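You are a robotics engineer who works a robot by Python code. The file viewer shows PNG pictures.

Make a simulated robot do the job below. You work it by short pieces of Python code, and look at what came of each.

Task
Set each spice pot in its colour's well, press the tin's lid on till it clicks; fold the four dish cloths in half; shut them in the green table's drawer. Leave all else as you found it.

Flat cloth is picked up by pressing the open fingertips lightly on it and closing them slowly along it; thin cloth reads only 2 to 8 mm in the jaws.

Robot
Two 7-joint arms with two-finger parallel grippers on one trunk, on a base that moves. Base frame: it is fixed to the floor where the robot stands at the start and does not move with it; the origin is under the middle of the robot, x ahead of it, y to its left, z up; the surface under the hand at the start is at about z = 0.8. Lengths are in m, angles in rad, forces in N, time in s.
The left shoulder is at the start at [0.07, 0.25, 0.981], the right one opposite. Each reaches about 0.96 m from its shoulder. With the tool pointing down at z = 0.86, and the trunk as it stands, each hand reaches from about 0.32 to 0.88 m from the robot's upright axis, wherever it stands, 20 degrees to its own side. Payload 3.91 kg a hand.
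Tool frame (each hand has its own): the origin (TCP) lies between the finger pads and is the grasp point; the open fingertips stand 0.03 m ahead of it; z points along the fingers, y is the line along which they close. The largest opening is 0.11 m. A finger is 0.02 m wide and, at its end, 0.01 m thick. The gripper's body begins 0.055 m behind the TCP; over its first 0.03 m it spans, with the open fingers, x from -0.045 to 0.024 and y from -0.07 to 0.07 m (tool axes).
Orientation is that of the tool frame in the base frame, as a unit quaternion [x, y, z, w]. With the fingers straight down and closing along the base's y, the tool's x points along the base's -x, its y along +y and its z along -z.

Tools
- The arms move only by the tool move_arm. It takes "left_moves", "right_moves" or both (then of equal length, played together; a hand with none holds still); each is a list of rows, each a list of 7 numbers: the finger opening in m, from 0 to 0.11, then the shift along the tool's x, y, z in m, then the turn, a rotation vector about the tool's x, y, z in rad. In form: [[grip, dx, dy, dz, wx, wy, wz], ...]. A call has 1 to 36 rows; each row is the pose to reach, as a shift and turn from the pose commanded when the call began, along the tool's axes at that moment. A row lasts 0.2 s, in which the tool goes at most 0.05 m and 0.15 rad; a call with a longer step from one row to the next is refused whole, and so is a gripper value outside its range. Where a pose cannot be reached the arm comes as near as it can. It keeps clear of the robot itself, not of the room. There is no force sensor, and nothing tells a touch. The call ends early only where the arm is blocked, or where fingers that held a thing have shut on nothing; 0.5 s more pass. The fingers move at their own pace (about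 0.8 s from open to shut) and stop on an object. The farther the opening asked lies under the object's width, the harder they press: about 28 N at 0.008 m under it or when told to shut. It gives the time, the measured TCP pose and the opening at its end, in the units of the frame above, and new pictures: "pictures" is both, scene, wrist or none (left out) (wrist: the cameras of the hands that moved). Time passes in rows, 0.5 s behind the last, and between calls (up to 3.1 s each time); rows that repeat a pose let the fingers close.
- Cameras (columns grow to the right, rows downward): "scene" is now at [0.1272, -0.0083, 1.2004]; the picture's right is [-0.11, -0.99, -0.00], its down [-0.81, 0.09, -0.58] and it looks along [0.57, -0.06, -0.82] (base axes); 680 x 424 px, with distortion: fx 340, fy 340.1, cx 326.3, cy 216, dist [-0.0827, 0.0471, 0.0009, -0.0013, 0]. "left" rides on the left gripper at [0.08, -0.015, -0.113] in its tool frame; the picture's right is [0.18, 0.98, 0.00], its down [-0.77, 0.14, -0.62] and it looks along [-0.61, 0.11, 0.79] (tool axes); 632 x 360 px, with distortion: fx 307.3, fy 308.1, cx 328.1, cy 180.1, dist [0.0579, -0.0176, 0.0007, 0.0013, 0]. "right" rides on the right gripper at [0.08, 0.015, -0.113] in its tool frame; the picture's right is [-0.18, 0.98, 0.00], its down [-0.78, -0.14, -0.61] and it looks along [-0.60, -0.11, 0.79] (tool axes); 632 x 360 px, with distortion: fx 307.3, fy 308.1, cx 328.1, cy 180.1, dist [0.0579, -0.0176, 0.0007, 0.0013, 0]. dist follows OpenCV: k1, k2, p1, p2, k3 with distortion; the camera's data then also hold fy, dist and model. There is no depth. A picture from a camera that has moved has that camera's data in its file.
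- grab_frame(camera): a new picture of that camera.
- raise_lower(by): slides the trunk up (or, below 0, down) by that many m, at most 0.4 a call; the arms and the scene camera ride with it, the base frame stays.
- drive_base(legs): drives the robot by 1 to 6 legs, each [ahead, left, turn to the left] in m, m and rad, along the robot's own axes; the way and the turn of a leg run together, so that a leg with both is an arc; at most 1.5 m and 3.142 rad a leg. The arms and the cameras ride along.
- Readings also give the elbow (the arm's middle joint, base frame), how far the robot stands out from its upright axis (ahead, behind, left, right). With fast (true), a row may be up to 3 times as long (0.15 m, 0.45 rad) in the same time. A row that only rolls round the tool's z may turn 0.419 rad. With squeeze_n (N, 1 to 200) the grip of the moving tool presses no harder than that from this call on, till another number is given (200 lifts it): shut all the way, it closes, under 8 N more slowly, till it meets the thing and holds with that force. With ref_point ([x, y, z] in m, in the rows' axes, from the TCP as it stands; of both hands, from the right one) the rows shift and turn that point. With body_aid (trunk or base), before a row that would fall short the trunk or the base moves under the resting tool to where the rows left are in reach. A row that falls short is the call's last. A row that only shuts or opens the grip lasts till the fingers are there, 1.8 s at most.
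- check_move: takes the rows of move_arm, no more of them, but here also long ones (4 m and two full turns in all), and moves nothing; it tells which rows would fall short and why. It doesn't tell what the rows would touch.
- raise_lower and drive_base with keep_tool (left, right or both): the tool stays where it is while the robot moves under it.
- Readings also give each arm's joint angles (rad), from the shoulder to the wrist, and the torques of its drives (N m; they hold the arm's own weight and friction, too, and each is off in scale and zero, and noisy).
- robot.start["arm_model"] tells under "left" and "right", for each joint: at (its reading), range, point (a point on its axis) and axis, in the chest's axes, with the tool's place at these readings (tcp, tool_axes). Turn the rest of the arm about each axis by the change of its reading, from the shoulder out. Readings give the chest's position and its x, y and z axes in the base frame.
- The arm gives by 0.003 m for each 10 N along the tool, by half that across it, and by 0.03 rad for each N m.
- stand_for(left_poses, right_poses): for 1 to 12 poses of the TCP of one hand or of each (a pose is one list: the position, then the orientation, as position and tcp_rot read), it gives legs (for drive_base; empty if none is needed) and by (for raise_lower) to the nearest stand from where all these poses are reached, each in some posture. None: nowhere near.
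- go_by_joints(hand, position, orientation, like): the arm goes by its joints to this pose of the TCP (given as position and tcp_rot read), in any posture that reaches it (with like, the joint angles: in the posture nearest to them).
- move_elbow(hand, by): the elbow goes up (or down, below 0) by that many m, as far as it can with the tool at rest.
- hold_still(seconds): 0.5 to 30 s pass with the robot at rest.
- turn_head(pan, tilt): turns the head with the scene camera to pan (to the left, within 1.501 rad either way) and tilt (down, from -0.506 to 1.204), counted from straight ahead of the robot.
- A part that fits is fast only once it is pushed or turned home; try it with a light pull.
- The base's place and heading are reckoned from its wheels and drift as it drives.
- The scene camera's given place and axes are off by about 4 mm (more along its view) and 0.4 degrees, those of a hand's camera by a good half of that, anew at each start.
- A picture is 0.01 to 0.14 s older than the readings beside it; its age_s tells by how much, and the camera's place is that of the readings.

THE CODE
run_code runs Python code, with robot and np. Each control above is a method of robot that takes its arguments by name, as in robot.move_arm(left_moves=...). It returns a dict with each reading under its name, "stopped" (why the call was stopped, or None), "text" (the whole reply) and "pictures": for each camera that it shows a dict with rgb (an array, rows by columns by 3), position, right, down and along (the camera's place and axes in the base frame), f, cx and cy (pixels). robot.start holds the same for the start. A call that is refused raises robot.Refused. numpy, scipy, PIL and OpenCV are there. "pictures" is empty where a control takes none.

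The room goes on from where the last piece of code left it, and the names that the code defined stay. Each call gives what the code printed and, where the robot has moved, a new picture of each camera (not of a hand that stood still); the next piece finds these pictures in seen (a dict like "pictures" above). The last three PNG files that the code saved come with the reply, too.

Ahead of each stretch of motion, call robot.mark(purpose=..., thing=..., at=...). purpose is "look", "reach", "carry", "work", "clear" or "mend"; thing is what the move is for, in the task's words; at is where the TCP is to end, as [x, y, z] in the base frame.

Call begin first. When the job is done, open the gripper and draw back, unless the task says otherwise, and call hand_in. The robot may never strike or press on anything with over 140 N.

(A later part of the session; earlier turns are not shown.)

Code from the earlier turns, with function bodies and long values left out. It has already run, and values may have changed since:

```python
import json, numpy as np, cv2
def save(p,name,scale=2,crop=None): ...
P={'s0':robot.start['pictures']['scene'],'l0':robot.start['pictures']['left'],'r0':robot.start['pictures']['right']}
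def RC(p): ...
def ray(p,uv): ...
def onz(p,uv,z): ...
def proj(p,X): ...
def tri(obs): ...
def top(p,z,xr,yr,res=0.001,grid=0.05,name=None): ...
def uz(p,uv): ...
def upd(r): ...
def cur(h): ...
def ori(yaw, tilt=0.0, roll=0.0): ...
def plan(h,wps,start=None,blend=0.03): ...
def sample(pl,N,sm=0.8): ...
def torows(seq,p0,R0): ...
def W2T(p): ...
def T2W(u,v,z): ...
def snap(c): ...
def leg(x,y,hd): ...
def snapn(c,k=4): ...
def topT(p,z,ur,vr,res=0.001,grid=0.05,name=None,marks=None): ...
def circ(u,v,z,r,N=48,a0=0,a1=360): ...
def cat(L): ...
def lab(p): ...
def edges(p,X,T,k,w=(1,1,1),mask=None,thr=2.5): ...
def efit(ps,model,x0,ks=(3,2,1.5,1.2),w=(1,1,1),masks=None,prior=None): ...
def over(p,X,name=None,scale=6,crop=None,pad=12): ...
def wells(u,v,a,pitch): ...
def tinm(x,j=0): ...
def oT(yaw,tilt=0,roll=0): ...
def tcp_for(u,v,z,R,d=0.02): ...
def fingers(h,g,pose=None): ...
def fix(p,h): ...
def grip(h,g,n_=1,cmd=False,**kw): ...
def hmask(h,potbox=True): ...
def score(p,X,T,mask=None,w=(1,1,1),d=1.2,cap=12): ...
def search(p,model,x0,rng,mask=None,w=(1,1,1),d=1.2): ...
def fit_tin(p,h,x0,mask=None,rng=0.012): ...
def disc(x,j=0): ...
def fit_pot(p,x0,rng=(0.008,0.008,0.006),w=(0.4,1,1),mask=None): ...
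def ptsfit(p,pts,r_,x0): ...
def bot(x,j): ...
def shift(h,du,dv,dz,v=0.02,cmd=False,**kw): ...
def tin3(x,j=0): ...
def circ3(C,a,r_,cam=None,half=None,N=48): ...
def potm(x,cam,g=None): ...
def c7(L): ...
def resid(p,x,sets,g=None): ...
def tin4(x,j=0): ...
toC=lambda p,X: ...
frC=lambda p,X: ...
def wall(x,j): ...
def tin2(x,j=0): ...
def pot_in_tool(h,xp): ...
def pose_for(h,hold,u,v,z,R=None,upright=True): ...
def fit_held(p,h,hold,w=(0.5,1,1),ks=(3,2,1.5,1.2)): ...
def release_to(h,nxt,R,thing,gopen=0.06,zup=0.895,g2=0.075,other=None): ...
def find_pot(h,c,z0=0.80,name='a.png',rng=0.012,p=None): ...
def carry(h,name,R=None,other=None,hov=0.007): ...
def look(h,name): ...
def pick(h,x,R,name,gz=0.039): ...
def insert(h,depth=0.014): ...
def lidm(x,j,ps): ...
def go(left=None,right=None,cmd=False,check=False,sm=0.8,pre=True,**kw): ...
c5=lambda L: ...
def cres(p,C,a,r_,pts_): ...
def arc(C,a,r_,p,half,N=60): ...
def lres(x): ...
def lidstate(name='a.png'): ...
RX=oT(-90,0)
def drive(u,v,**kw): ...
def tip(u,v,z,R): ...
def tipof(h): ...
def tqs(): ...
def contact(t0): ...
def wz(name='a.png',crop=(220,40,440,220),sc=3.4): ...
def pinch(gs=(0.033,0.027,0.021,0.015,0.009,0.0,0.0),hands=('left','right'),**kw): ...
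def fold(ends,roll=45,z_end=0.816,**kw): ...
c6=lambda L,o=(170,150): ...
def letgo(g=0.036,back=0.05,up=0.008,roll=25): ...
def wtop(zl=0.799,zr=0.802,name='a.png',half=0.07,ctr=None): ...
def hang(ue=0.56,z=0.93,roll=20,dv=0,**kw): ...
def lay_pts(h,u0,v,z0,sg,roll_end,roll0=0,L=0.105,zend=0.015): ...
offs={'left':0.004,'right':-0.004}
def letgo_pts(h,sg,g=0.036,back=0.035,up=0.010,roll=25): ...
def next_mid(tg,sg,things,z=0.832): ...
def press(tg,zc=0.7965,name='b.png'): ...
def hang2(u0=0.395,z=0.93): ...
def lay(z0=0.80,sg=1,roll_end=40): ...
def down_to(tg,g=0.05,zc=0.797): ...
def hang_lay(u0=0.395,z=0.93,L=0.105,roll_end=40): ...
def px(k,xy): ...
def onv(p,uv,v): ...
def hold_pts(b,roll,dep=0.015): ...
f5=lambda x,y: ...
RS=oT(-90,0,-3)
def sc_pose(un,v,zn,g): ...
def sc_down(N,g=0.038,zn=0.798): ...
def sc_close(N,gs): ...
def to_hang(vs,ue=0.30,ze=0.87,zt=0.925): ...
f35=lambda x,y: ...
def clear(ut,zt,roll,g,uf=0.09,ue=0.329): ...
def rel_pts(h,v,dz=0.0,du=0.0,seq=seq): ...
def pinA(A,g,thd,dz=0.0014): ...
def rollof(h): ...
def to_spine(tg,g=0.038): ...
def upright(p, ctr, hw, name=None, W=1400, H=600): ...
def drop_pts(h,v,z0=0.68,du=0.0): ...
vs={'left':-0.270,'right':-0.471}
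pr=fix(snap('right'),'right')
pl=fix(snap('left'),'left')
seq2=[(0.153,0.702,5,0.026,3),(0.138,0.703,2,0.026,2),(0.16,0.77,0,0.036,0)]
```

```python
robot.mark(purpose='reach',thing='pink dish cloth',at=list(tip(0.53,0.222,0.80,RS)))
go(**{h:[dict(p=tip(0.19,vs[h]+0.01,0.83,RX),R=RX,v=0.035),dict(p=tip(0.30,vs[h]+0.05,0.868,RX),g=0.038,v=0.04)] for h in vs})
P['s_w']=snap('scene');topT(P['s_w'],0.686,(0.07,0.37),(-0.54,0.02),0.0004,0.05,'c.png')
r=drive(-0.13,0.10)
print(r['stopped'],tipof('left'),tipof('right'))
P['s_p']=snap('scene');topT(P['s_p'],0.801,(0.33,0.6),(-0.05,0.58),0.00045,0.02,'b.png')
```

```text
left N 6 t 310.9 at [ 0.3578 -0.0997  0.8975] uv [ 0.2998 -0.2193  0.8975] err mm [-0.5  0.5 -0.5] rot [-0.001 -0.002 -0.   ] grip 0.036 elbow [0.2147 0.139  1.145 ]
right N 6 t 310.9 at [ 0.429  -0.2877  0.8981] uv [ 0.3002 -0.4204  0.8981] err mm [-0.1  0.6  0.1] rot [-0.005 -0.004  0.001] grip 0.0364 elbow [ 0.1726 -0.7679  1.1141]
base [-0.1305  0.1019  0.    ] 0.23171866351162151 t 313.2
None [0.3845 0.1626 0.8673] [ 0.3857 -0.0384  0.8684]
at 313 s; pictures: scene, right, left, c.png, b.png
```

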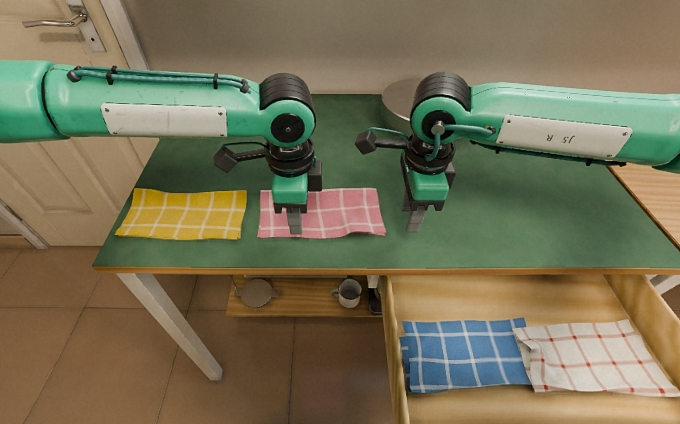

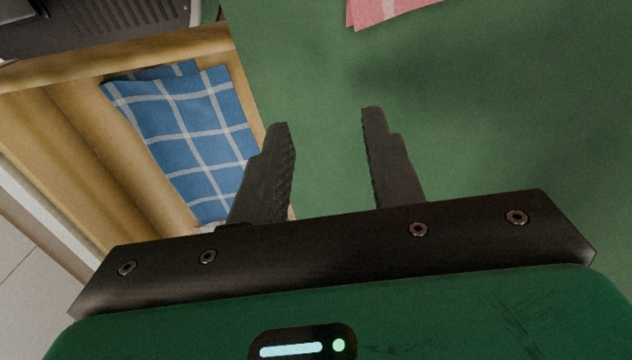

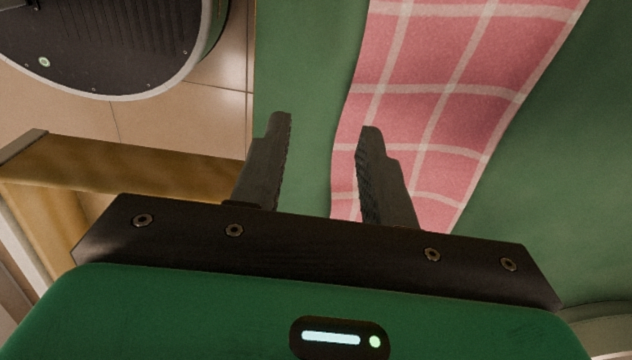

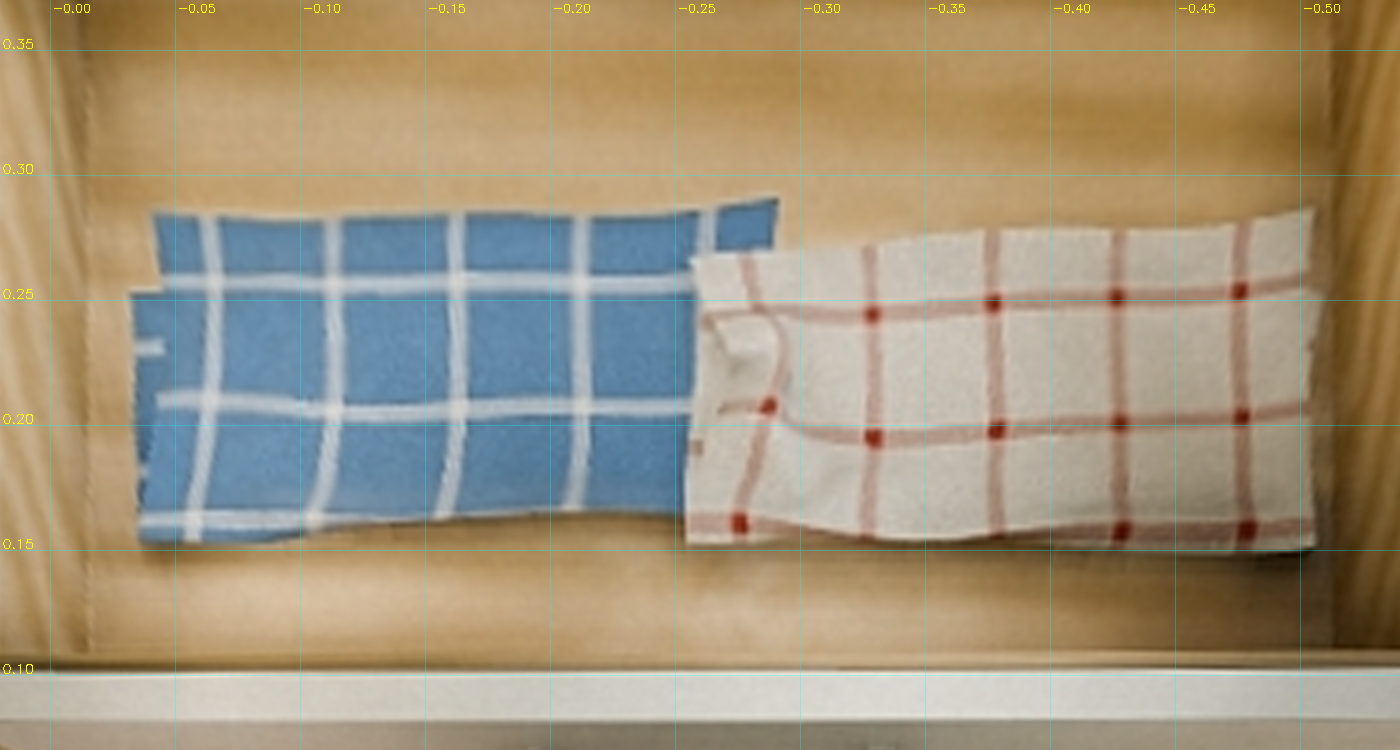

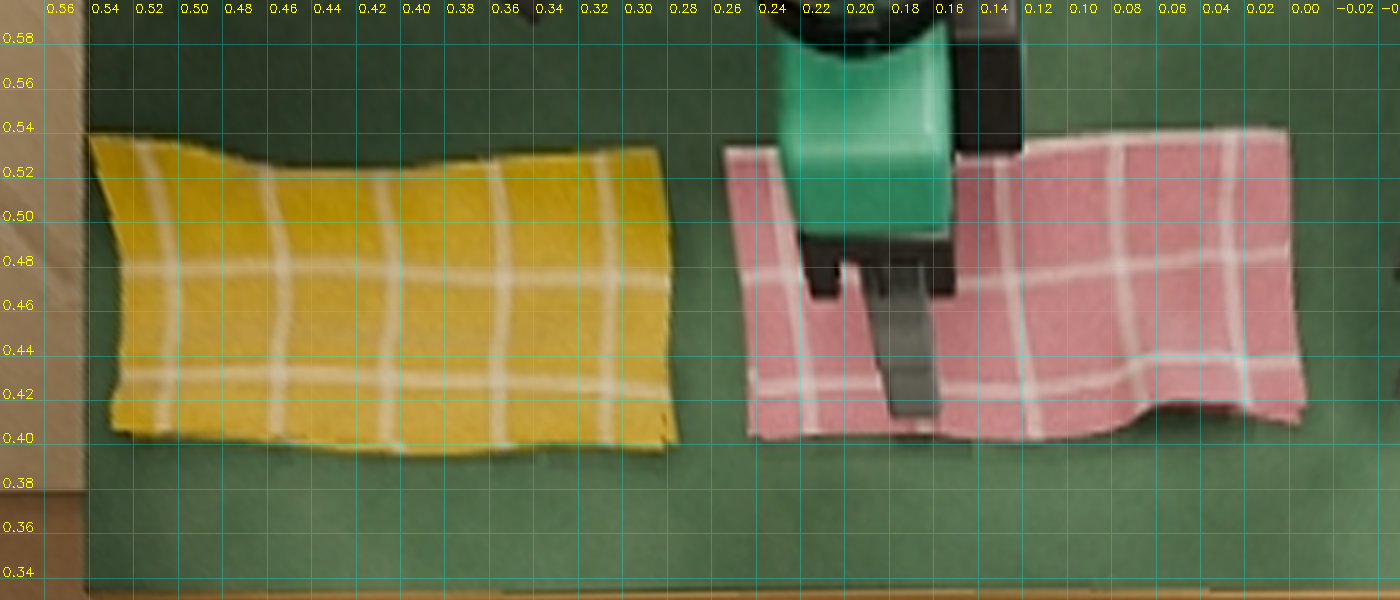

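```python
tg={'left':(0.523,0.222),'right':(0.532,0.025)}
robot.mark(purpose='reach',thing='pink dish cloth',at=list(tip(*tg['left'],0.80,RS)))
go(**{h:[dict(p=tip(tg[h][0]-0.03,tg[h][1]-0.008,0.858,RX),R=RX,g=0.038,v=0.04),dict(p=tip(*tg[h],0.835,RS),R=RS,n=2)] for h in tg})
wtop(0.803,0.803,'b.png',half=0.07,ctr={h:(tg[h][0]-0.04,tg[h][1]) for h in tg})
wz('a.png')
```

```text
left N 6 t 315.5 at [0.4143 0.3903 0.8656] uv [0.5252 0.2194 0.8656] err mm [ 1.5 -2.2  0.6] rot [-0.    -0.002 -0.   ] grip 0.036 elbow [0.3062 0.5097 1.1139]
right N 6 t 315.5 at [0.4911 0.2098 0.8646] uv [0.5335 0.0234 0.8646] err mm [ 0.5 -1.5 -0.4] rot [0.002 0.001 0.001] grip 0.0364 elbow [ 0.319  -0.274   1.0892]
at 316 s; pictures: scene, right, left, b.png, a.png
```

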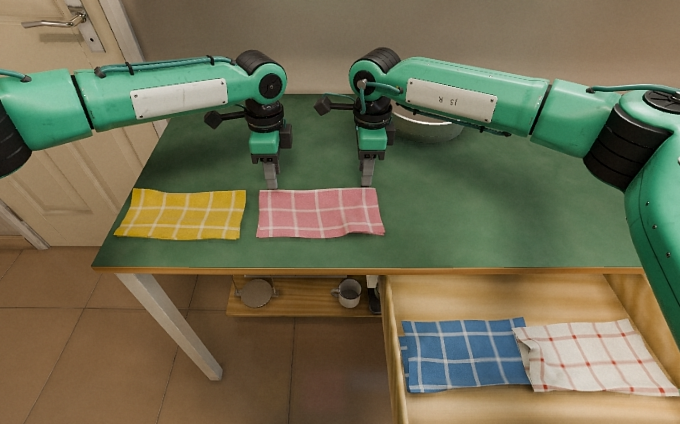

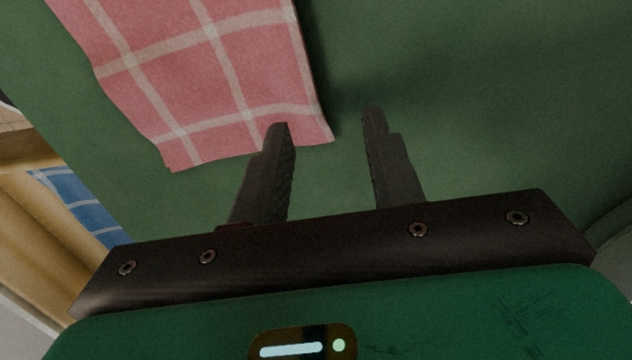

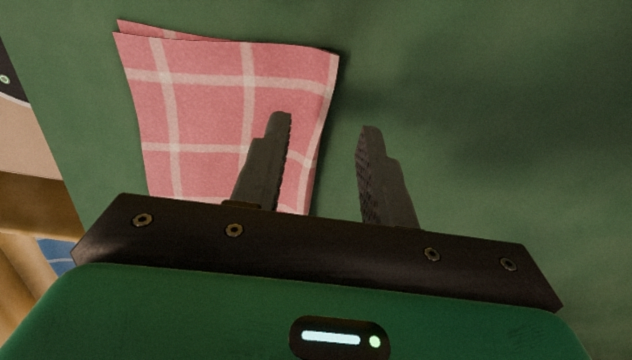

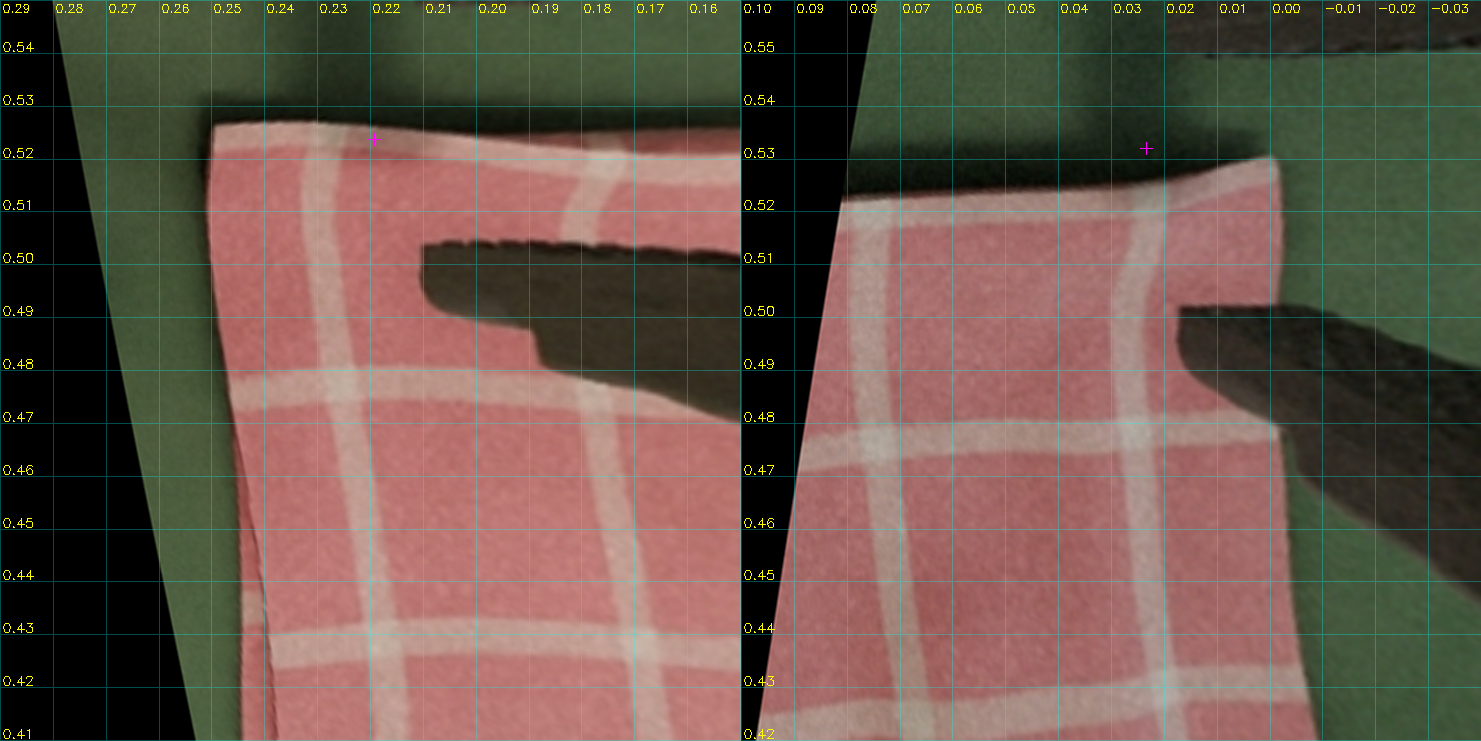

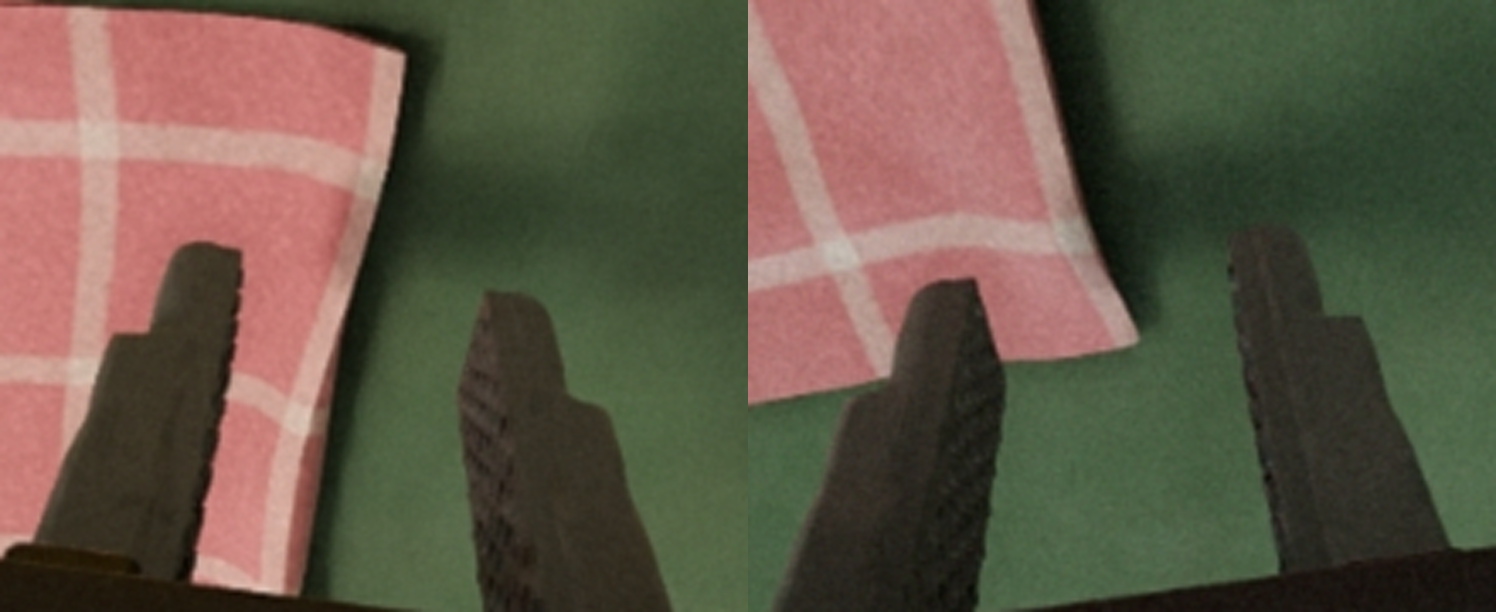

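```python
N={'left':(0.505,0.226),'right':(0.504,0.026)}
robot.mark(purpose='reach',thing='pink dish cloth',at=list(sc_pose(*N['left'],0.798,0.038)['p']))
ok=sc_down(N,g=0.0365,zn=0.7975)
wz('c.png',(260,40,420,190),4.6)
if ok:
    robot.mark(purpose='work',thing='pink dish cloth',at=list(sc_pose(*N['left'],0.798,0.003)['p']))
    sc_close(N,(0.031,0.025,0.019,0.013))
wz('a.png',(260,70,400,190),5.3)
```

```text
{'left': (array([0.5224, 0.2263, 0.7982]), np.float64(1.7)), 'right': (array([0.522 , 0.0261, 0.798 ]), np.float64(1.5))}
{'left': (array([0.5124, 0.2264, 0.7988]), np.float64(2.1), 0.0123), 'right': (array([0.5116, 0.0262, 0.7987]), np.float64(2.0), 0.0119)}
at 318 s; pictures: scene, right, left, c.png, a.png
```

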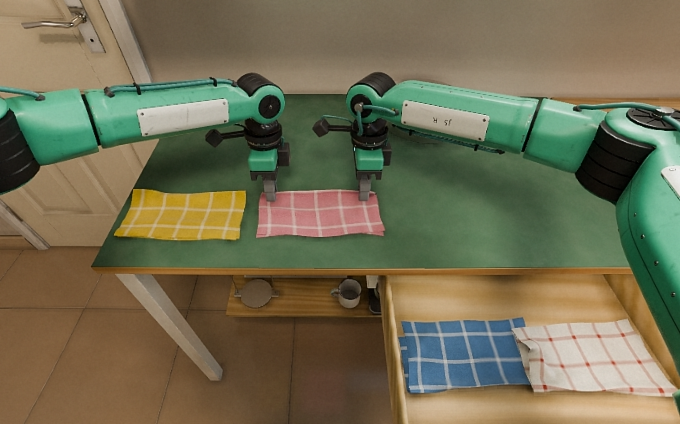

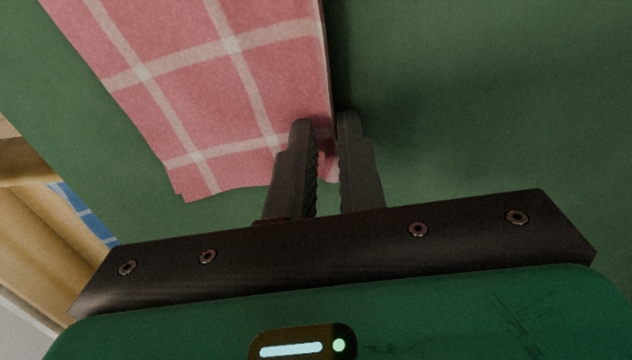

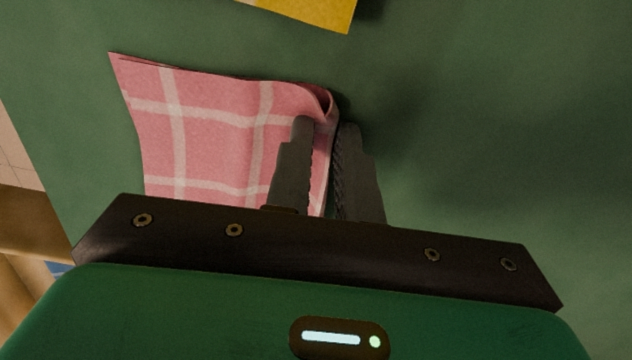

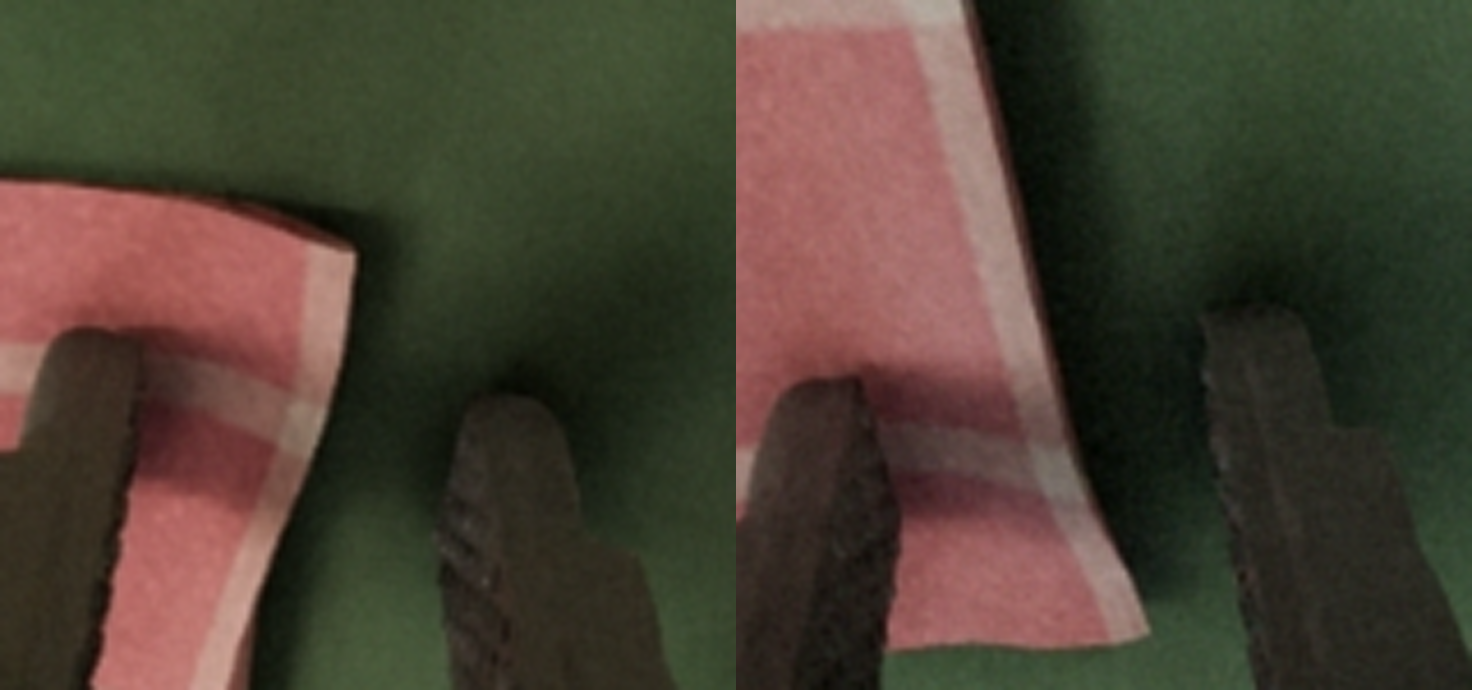

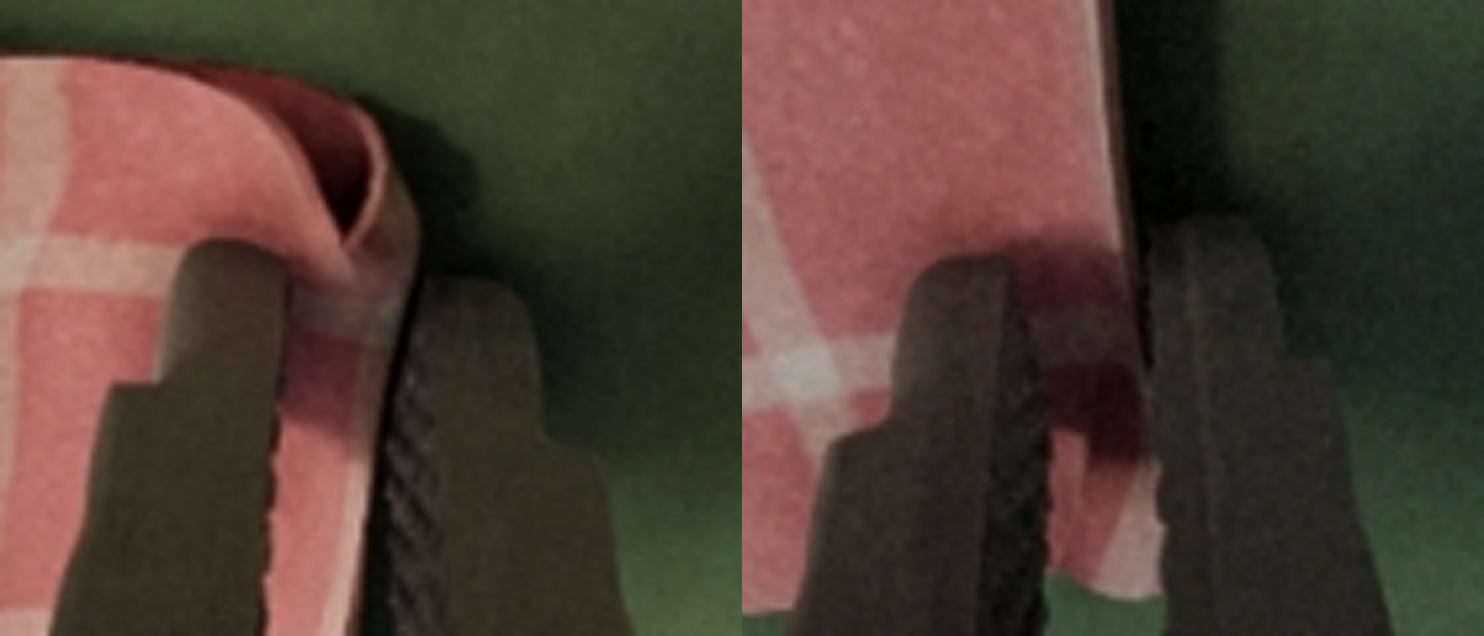

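```python
r=sc_close(N,(0.008,0.0,0.0))
def carry(vs,ze=0.885):
    a={}
    for h in vs:
        s0=tipof(h);dv=vs[h]-s0[1];o=offs[h]*0.75
        a[h]=[dict(p=tip(s0[0]-0.012,s0[1],0.845,RX),R=RX,v=0.016),dict(p=tip(s0[0]-0.05,s0[1],0.895,RX),v=0.02),dict(p=tip(0.405+o,s0[1]+0.03*np.sign(dv),0.932,RX),v=0.022),
              dict(p=tip(0.325+o,vs[h]-0.05*np.sign(dv),0.932,RX),v=0.04),dict(p=tip(0.305+o,vs[h],0.915,RX),v=0.025),dict(p=tip(0.303+o,vs[h],ze,RX),v=0.018)]
    return a
w=[r[h+'_grip_width'] for h in N]
if min(w)>0.0015:
    vs={'left':-0.052,'right':-0.2535}
    robot.mark(purpose='carry',thing='pink dish cloth',at=list(tip(0.19,vs['left'],0.708,oT(-90,0,14))))
    go(**carry(vs))
    P['s_g']=snap('scene');save(P['s_g'],'a.png',5,(370,200,680,400));wz('b.png',(240,0,420,160),4.1)
    pl=fix(snap('left'),'left');topT(pl,0.686,(0.12,0.34),(-0.2,0.02),0.00025,0.02,'c.png')
```

```text
{'left': (array([0.5072, 0.2255, 0.7998]), np.float64(2.5), 0.0024), 'right': (array([0.5061, 0.0266, 0.799 ]), np.float64(1.7), 0.0028)}
left N 19 t 323.3 at [0.3036 0.0561 0.9126] uv [ 0.3039 -0.0544  0.9126] err mm [-1.1 -3.  -2.4] rot [ 0.001  0.009 -0.002] grip 0.0024 elbow [0.3301 0.3117 1.1621]
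right N 19 t 323.3 at [ 0.3676 -0.1331  0.913 ] uv [ 0.2972 -0.2541  0.913 ] err mm [-2.5 -1.5 -2. ] rot [ 0.003  0.001 -0.002] grip 0.0024 elbow [ 0.0488 -0.5311  1.101 ]
at 325 s; pictures: scene, right, left, a.png, b.png, c.png
```

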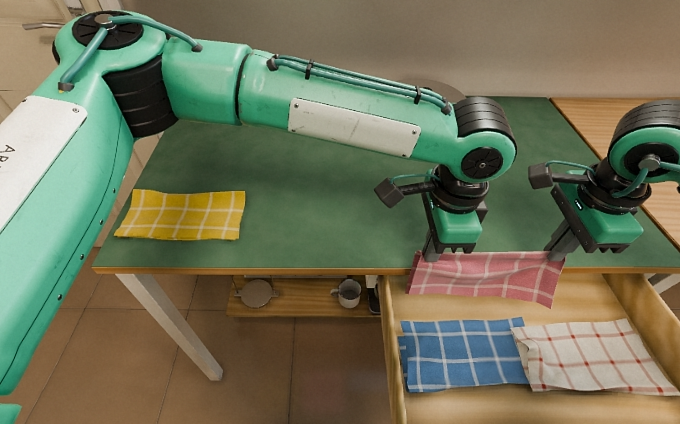

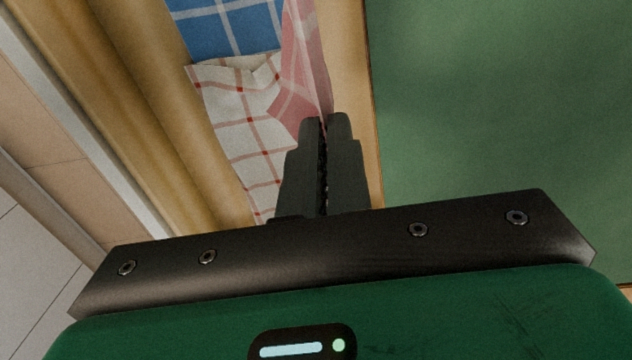

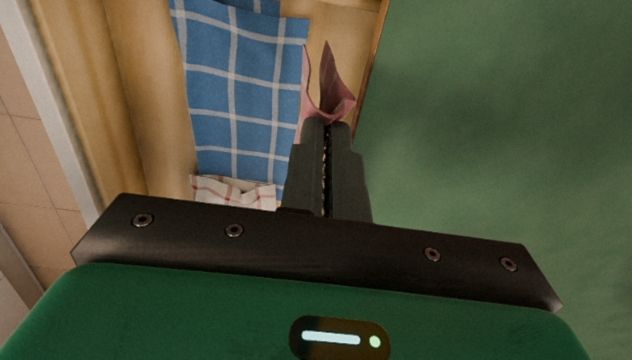

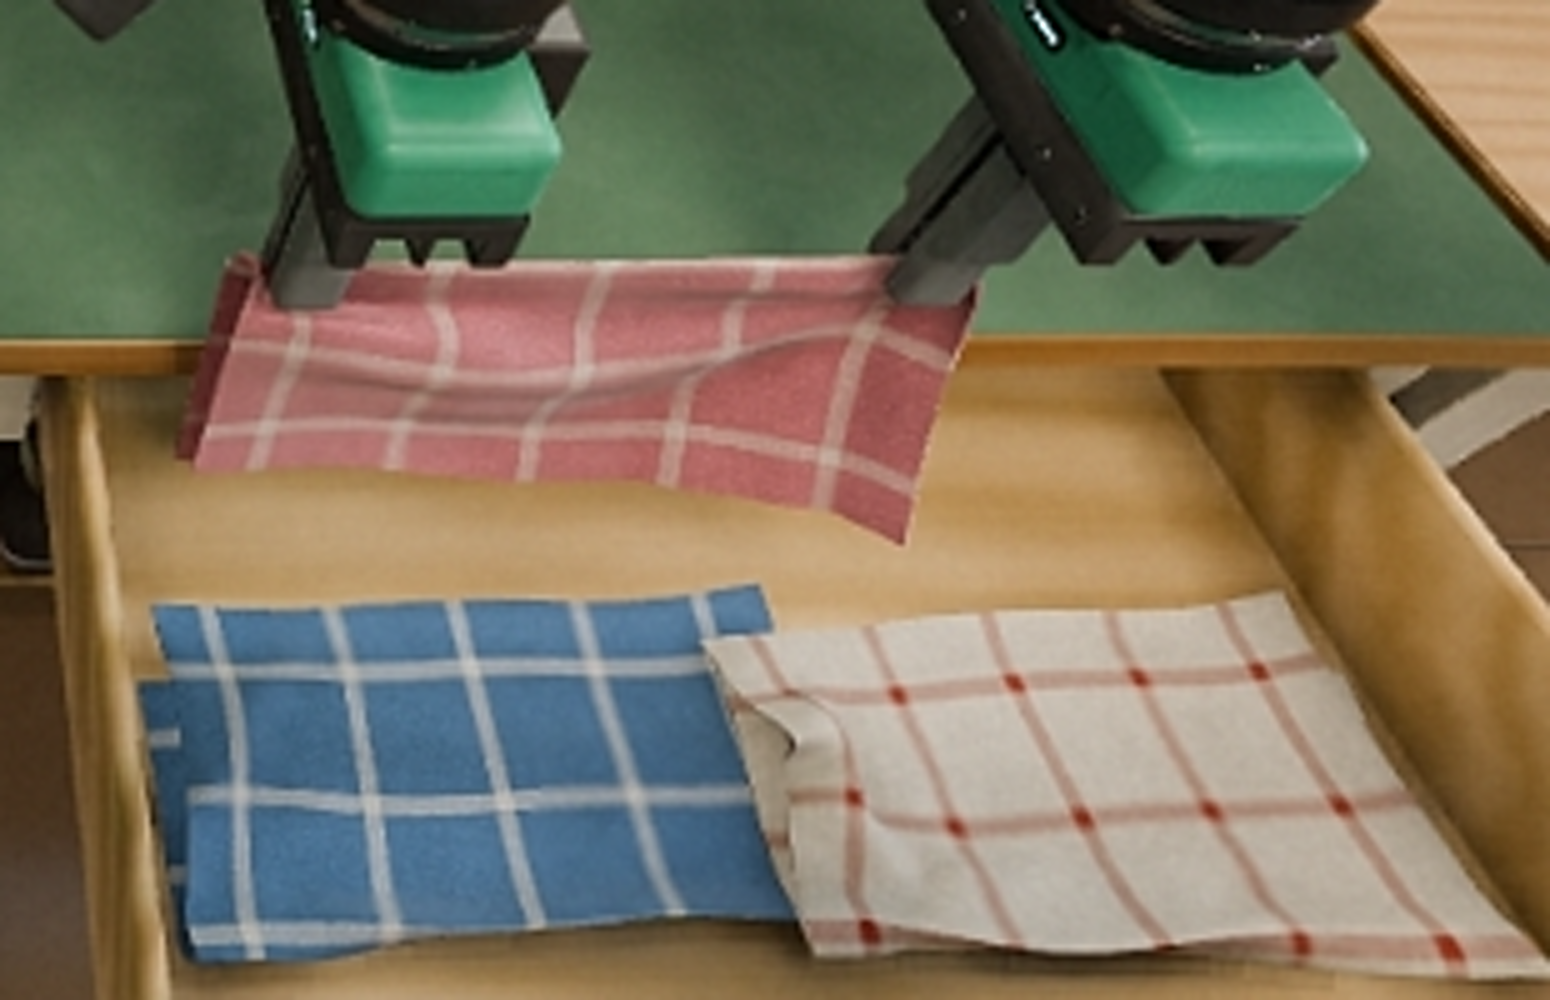

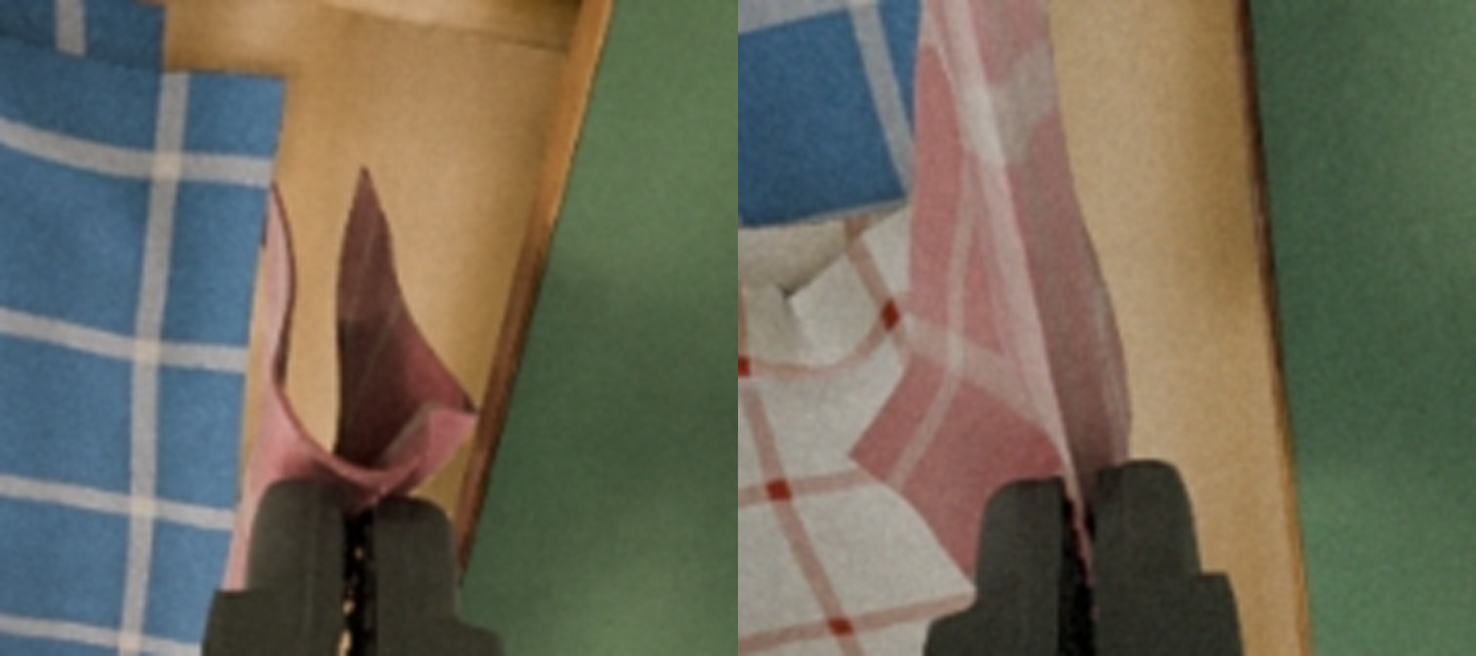

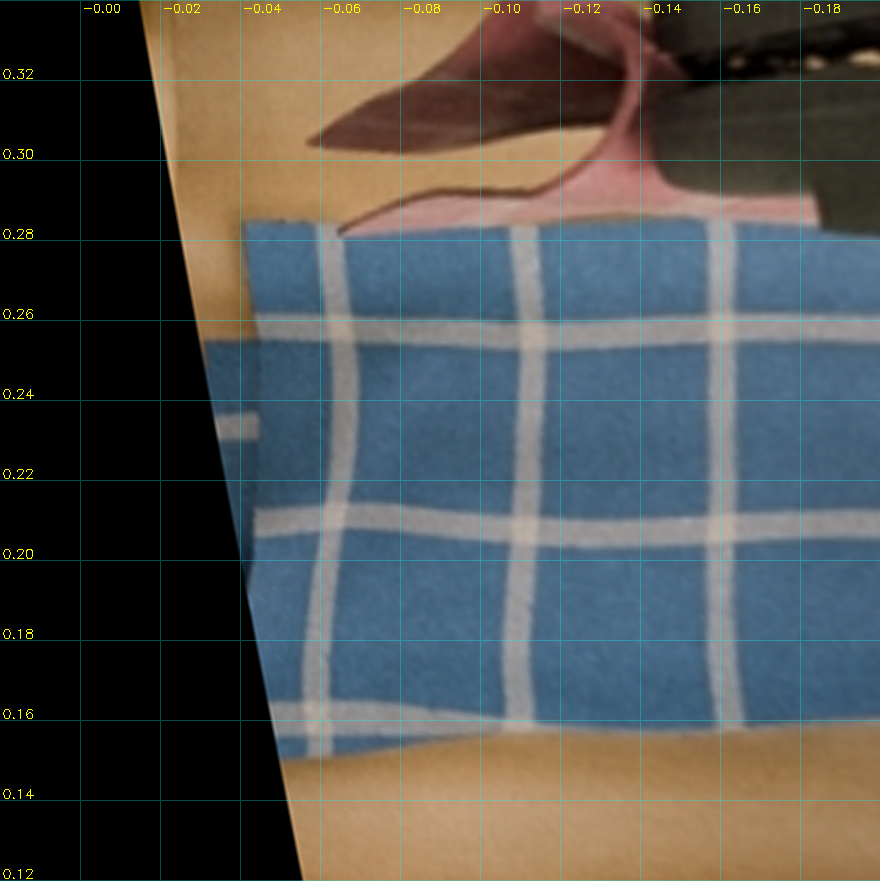

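```python
aw=[(0.25,0.85,-6,0.022),(0.18,0.828,-14,0.022),(0.140,0.818,-18,0.014),(0.138,0.802,-18,0.008),(0.155,0.782,-17,0.014),(0.179,0.759,-15,0.014),(0.202,0.738,-12,0.014),(0.224,0.721,-8,0.014),(0.241,0.712,-4,0.012)]
awr=[(0.254,0.715,3,0.026,3),(0.270,0.717,9,0.026,2),(0.262,0.78,4,0.036,0)]
for u,z,ro,_ in aw: print(u,z,ro,clear(u,z,ro,0.003,uf=0.085,ue=0.331))
for u,z,ro,g,_ in awr: print(u,z,ro,clear(u,z,ro,g,uf=0.085,ue=0.331))
def away_pts(h,v,dz=0.0,aw=aw):
    w=[];o=offs[h]*0.5
    for u,z,ro,sp in aw:
        R=oT(-90,0,ro);w.append(dict(p=tip(u+o,v,z+dz,R),R=R,v=sp,w=0.1))
    return w
c=go(**{h:away_pts(h,vs[h]) for h in vs},check=True)
pr=fix(snap('right'),'right');print('table edge',W2T(onz(pr,np.array([377,130]),0.798)),W2T(onz(pl,np.array([374,60]),0.798)))
```

```text
0.25 0.85 -6 [0.0856 0.1751 0.1658]
0.18 0.828 -14 [0.1133 0.1053 0.1422]
0.14 0.818 -18 [0.1255 0.0701 0.1314]
0.138 0.802 -18 [0.1179 0.0571 0.1154]
0.155 0.782 -17 [0.0949 0.0618 0.0956]
0.179 0.759 -15 [0.0668 0.0829 0.073 ]
0.202 0.738 -12 [0.0435 0.0954 0.0526]
0.224 0.721 -8 [0.0251 0.0946 0.0364]
0.241 0.712 -4 [0.0137 0.0984 0.0282]
0.254 0.715 3 [0.0124 0.0991 0.0308]
0.27 0.717 9 [0.0139 0.1051 0.0304]
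0.262 0.78 4 [0.0388 0.1374 0.095 ]
21 every row is in reach
table edge [ 0.3298 -0.3063  0.798 ] [ 0.3371 -0.0371  0.798 ]
at 325 s; pictures: scene
```

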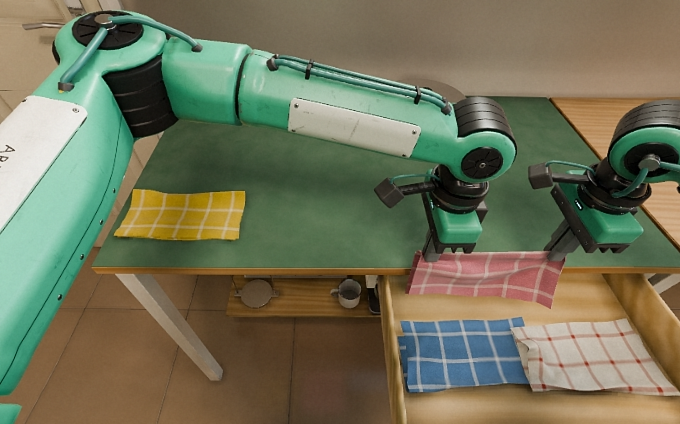

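```python
aw[1]=(0.18,0.833,-14,0.022)
robot.mark(purpose='carry',thing='pink dish cloth',at=list(away_pts('left',vs['left'])[-1]['p']))
go(**{h:away_pts(h,vs[h]) for h in vs},sm=0.6)
P['s_g']=snap('scene');save(P['s_g'],'a.png',5,(370,250,680,424))
wtop(0.689,0.689,'b.png',half=0.10,ctr={h:(0.19,vs[h]) for h in vs})
```

```text
left N 21 t 329.5 at [0.2485 0.0379 0.7421] uv [ 0.2459 -0.0521  0.7421] err mm [0.8 0.2 0.2] rot [-0.007 -0.005 -0.003] grip 0.0024 elbow [0.3313 0.2899 1.0661]
right N 21 t 329.5 at [ 0.3155 -0.1517  0.7424] uv [ 0.2418 -0.2531  0.7424] err mm [0.6 0.6 0.5] rot [-0.003  0.    -0.   ] grip 0.0024 elbow [ 0.0483 -0.5298  1.066 ]
at 329 s; pictures: scene, right, left, a.png, b.png
```

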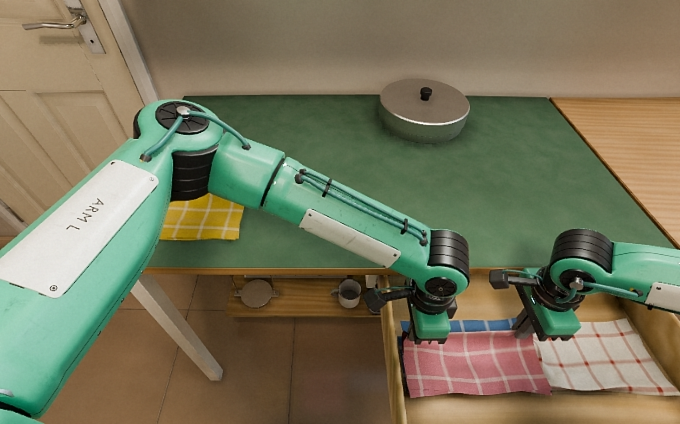

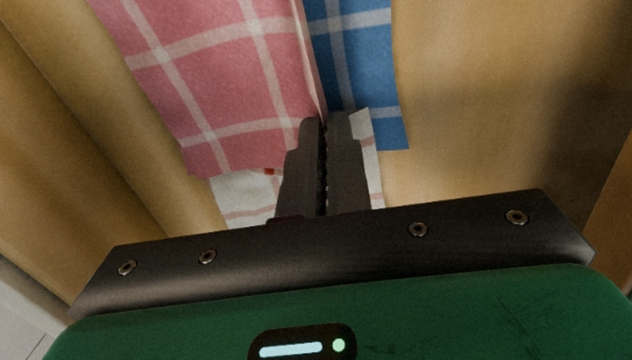

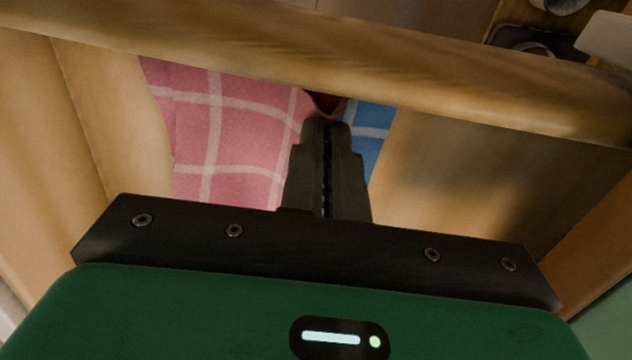

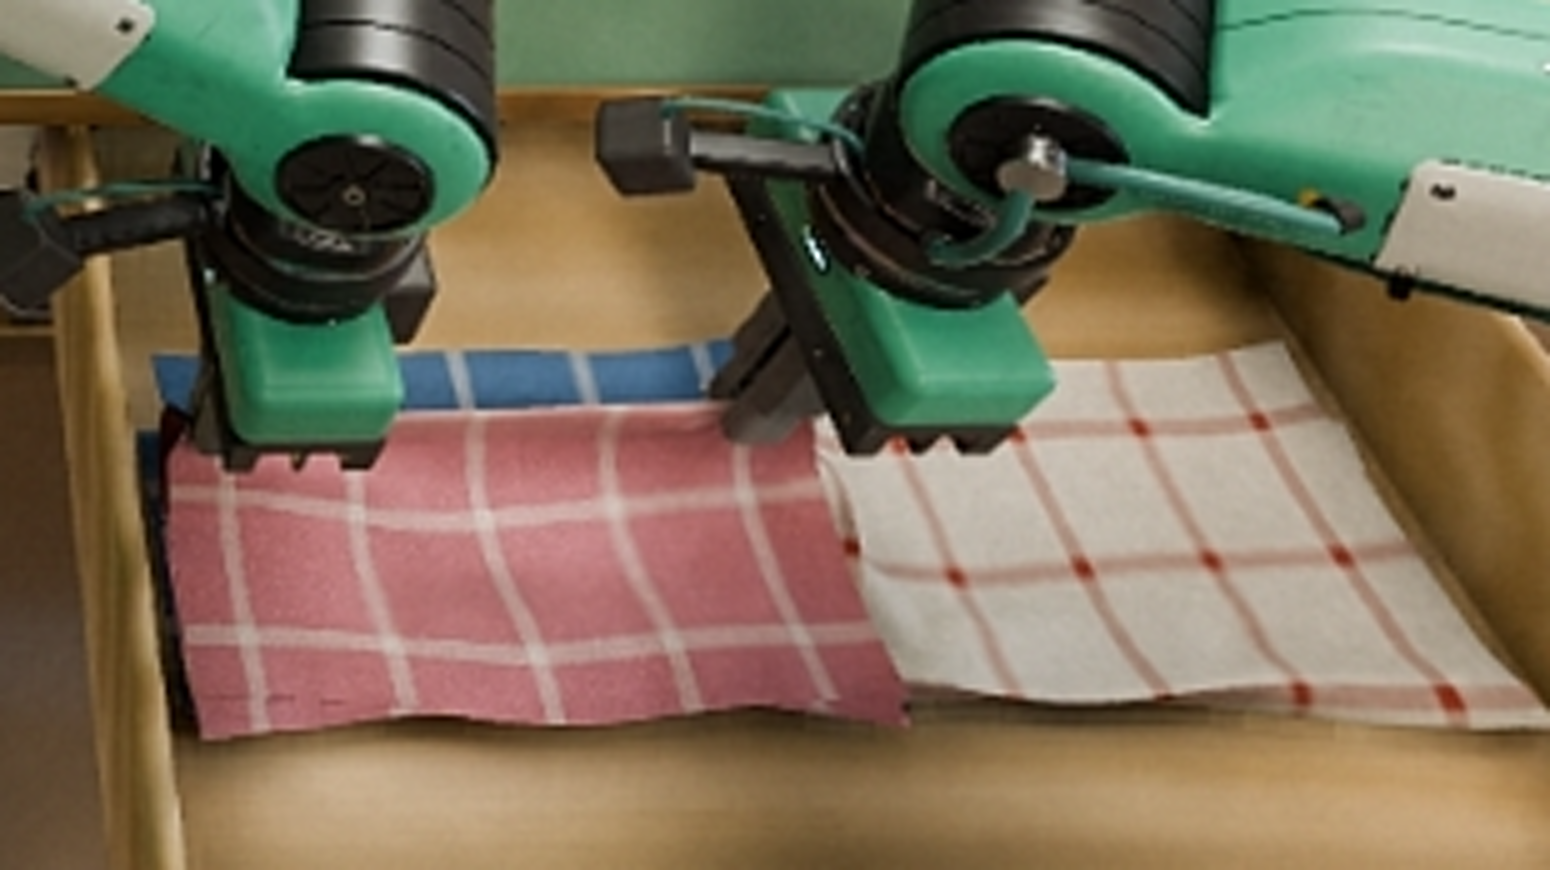

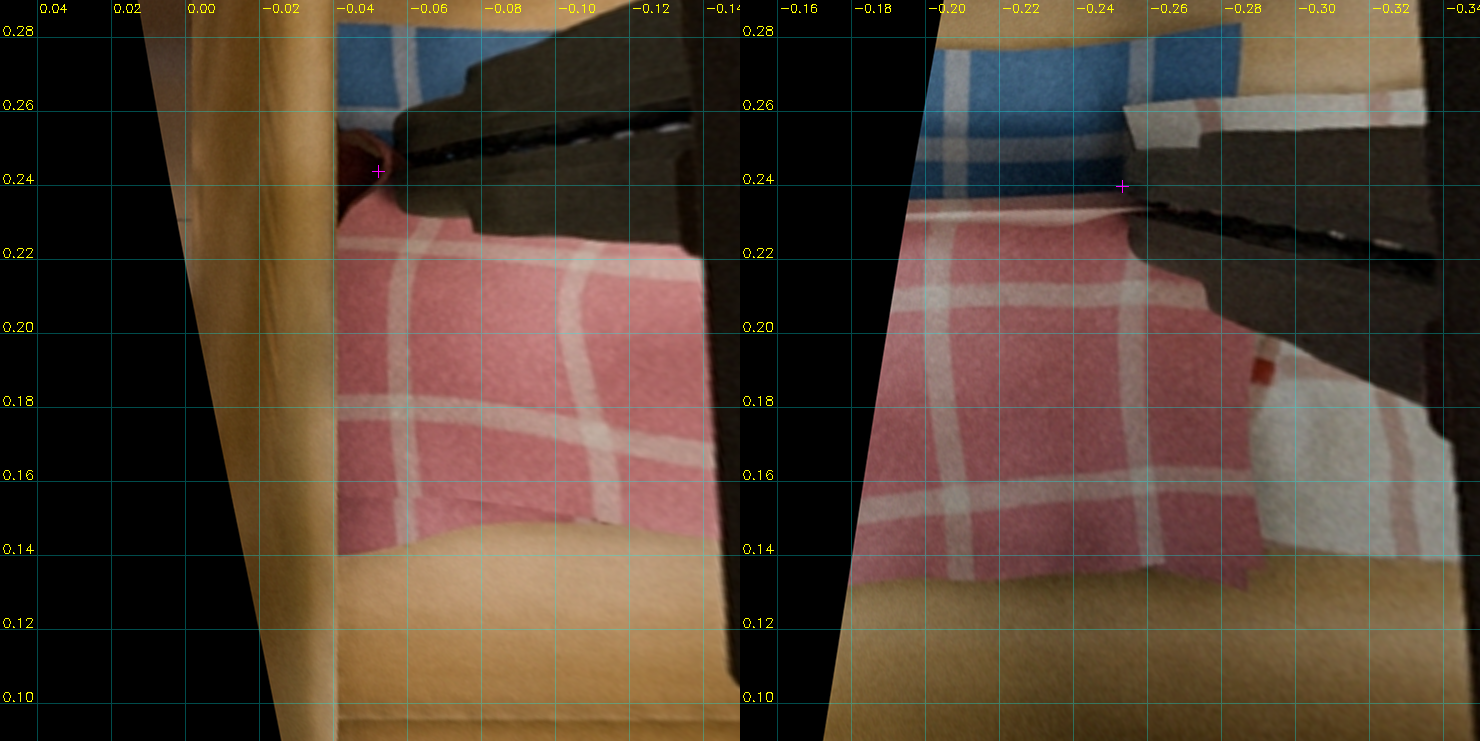

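```python
def awrel(h,v,dz=0.0,seq=awr):
    w=[];o=offs[h]*0.5
    for u,z,ro,g,n_ in seq:
        R=oT(-90,0,ro);w.append(dict(p=tip(u+o,v,z+dz,R),R=R,g=g,n=n_,v=0.03))
    return w
robot.mark(purpose='clear',thing='pink dish cloth',at=list(awrel('left',vs['left'])[-1]['p']))
go(**{h:awrel(h,vs[h]) for h in vs},cmd=True,sm=0.2)
wtop(0.692,0.692,'b.png',half=0.10,ctr={h:(0.21,vs[h]) for h in vs})
P['s_g']=snap('scene');save(P['s_g'],'a.png',5,(370,250,680,424))
```

```text
left N 8 t 332.2 at [0.263  0.0473 0.8094] uv [ 0.2628 -0.0484  0.8094] err mm [-0.4  3.7 -0.5] rot [ 0.    -0.008 -0.003] grip 0.0353 elbow [0.3324 0.2927 1.124 ]
right N 8 t 332.2 at [ 0.3317 -0.147   0.8096] uv [ 0.2587 -0.2544  0.8096] err mm [ 1.  -0.6 -0.3] rot [-0.    -0.005 -0.   ] grip 0.036 elbow [ 0.0198 -0.5374  1.081 ]
at 332 s; pictures: scene, right, left, b.png, a.png
```

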